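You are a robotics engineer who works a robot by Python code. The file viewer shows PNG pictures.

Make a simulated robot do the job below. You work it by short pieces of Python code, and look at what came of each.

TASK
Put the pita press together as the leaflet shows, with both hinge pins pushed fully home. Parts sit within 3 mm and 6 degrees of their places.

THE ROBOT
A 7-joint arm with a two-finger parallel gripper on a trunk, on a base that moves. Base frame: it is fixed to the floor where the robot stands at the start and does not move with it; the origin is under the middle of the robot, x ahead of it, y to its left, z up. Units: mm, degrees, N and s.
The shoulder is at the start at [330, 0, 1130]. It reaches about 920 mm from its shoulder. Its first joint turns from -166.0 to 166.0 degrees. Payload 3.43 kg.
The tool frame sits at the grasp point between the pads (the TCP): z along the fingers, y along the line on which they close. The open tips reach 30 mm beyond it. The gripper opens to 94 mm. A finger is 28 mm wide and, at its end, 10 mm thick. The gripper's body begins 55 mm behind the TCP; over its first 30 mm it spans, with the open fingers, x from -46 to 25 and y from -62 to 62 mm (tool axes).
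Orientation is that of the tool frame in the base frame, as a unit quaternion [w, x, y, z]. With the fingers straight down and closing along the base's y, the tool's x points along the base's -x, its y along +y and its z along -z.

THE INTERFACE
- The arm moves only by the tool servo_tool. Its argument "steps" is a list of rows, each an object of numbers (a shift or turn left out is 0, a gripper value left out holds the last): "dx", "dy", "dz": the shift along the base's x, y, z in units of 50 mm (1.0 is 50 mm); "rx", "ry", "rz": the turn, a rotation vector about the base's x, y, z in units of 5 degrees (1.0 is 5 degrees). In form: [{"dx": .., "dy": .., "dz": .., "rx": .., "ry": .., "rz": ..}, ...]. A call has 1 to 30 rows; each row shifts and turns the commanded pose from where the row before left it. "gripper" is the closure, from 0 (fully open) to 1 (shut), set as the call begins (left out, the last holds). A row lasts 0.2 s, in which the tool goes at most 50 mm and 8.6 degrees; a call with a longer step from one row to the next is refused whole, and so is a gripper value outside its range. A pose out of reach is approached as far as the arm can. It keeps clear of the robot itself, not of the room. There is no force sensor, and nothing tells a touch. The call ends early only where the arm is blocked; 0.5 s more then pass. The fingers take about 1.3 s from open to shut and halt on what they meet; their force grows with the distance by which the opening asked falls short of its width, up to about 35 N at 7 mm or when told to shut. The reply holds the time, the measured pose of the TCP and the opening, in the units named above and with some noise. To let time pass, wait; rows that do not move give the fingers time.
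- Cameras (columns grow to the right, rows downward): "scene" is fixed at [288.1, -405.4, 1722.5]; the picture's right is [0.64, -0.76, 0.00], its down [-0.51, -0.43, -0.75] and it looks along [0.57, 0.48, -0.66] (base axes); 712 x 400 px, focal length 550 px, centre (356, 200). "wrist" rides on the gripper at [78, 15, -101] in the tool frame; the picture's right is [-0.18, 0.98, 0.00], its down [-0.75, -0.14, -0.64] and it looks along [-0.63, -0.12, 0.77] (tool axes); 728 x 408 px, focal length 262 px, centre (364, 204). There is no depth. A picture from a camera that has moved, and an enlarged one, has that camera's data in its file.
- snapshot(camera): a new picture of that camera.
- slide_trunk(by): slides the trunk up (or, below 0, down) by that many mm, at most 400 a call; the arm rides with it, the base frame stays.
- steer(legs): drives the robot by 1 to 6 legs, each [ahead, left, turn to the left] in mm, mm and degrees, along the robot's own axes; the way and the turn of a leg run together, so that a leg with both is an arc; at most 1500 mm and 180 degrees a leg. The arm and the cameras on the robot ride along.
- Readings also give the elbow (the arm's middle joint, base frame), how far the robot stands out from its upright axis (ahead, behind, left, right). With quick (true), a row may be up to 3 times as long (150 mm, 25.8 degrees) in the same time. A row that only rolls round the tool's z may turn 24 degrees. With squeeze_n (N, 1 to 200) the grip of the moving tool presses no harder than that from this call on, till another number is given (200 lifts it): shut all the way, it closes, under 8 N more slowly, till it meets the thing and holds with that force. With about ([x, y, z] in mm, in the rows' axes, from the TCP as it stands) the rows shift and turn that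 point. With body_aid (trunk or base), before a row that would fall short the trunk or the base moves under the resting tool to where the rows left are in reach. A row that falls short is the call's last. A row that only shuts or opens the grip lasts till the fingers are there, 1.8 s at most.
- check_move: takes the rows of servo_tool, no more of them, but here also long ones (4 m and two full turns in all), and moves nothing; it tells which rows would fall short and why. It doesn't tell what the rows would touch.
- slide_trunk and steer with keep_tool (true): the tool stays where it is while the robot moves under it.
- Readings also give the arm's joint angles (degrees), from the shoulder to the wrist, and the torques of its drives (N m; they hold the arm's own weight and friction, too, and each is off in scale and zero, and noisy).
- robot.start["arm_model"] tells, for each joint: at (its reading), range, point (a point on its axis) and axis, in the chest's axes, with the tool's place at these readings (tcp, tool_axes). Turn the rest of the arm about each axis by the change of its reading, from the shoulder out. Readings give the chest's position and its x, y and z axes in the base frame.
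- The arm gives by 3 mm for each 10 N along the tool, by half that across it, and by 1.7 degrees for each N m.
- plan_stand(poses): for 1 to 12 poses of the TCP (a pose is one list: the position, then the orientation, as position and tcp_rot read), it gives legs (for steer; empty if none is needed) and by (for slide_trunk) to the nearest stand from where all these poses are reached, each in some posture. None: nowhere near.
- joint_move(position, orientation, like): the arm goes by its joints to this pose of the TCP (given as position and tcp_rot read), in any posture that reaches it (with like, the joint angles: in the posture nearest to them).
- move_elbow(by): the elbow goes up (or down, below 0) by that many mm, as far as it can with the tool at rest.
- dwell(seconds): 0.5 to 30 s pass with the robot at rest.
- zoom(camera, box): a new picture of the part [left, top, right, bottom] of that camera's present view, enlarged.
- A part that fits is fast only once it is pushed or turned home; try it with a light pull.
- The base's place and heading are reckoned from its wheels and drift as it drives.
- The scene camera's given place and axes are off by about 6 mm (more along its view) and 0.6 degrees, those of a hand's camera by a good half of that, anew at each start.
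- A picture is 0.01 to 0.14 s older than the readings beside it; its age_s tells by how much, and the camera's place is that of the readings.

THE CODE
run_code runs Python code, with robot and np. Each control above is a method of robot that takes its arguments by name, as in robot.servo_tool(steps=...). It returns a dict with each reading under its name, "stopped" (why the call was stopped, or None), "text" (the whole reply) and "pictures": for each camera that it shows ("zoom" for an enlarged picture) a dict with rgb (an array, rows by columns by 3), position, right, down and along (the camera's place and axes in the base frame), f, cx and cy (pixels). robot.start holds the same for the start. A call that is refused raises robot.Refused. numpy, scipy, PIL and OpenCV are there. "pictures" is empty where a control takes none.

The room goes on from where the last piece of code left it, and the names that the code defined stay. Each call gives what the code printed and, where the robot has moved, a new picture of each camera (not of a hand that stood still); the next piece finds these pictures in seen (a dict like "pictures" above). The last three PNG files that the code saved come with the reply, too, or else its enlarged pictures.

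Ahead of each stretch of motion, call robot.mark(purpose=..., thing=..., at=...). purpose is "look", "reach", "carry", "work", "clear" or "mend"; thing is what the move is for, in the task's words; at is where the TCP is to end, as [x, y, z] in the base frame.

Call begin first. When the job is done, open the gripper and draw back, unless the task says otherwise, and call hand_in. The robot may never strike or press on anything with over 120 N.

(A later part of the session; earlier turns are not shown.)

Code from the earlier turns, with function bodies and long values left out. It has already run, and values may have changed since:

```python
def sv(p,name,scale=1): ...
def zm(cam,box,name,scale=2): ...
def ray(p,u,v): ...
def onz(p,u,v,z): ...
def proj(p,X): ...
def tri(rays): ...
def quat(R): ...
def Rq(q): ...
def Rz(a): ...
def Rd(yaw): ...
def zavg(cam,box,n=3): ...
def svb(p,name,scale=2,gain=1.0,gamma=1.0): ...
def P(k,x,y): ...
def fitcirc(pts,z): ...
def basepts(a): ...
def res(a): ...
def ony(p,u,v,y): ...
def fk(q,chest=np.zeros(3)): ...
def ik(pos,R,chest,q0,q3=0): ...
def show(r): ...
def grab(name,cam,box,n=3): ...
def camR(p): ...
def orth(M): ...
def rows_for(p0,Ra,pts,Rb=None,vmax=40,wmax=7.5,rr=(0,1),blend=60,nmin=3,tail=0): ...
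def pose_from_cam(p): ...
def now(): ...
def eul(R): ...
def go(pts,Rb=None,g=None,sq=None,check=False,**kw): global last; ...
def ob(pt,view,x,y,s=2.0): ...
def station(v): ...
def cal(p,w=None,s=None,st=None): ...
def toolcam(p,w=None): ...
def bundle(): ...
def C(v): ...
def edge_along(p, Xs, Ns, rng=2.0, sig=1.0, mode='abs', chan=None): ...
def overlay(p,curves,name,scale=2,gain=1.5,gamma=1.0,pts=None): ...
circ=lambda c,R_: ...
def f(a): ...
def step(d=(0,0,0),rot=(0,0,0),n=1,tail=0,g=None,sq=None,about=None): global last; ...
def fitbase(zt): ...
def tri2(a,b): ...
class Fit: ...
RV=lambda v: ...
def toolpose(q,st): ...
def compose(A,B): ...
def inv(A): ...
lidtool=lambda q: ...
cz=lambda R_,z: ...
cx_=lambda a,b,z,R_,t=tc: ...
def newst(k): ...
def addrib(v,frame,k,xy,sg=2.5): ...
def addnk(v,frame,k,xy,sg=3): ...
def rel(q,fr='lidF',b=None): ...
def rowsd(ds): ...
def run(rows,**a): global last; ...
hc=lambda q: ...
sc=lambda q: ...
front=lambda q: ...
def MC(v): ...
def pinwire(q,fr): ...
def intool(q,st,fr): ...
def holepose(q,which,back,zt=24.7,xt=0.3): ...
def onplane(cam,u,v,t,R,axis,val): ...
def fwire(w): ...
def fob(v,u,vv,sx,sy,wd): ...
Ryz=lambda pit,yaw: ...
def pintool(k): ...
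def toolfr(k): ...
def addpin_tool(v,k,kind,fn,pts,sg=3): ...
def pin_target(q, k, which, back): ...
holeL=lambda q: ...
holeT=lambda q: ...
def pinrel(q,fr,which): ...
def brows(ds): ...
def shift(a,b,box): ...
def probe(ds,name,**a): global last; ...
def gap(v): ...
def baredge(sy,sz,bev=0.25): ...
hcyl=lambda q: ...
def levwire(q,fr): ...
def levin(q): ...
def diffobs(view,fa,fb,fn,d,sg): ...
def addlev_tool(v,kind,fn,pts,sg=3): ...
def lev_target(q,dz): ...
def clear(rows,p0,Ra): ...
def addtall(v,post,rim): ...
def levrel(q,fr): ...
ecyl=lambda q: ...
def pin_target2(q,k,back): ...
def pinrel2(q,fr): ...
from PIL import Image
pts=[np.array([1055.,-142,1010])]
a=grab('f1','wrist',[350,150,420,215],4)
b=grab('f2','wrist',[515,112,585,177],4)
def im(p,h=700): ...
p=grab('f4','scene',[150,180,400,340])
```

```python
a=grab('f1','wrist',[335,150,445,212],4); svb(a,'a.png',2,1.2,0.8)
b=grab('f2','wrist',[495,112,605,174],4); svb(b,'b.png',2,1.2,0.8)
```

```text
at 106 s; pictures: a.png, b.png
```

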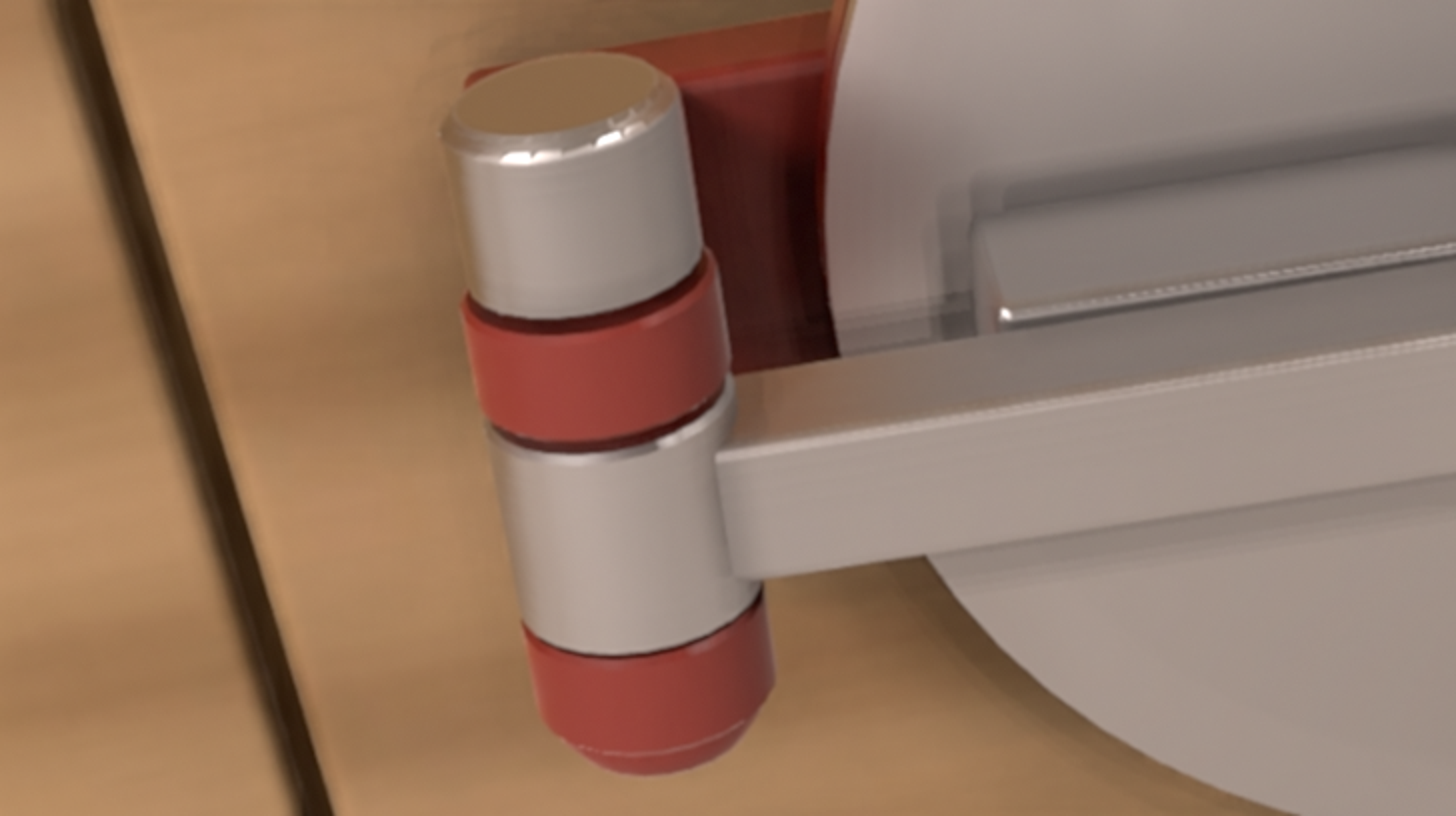

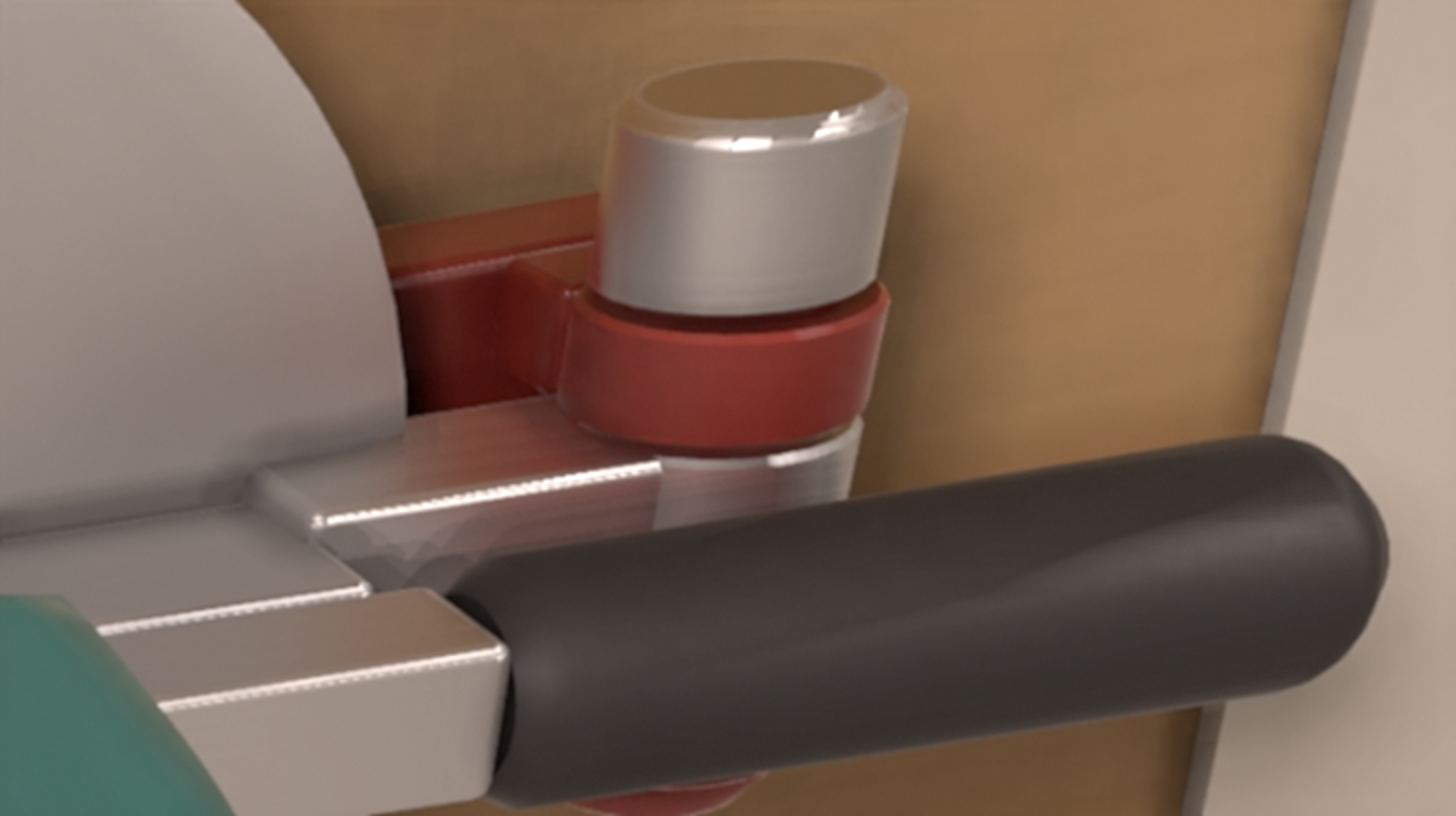

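Request:
hand_in()

```text
Handed in.
```

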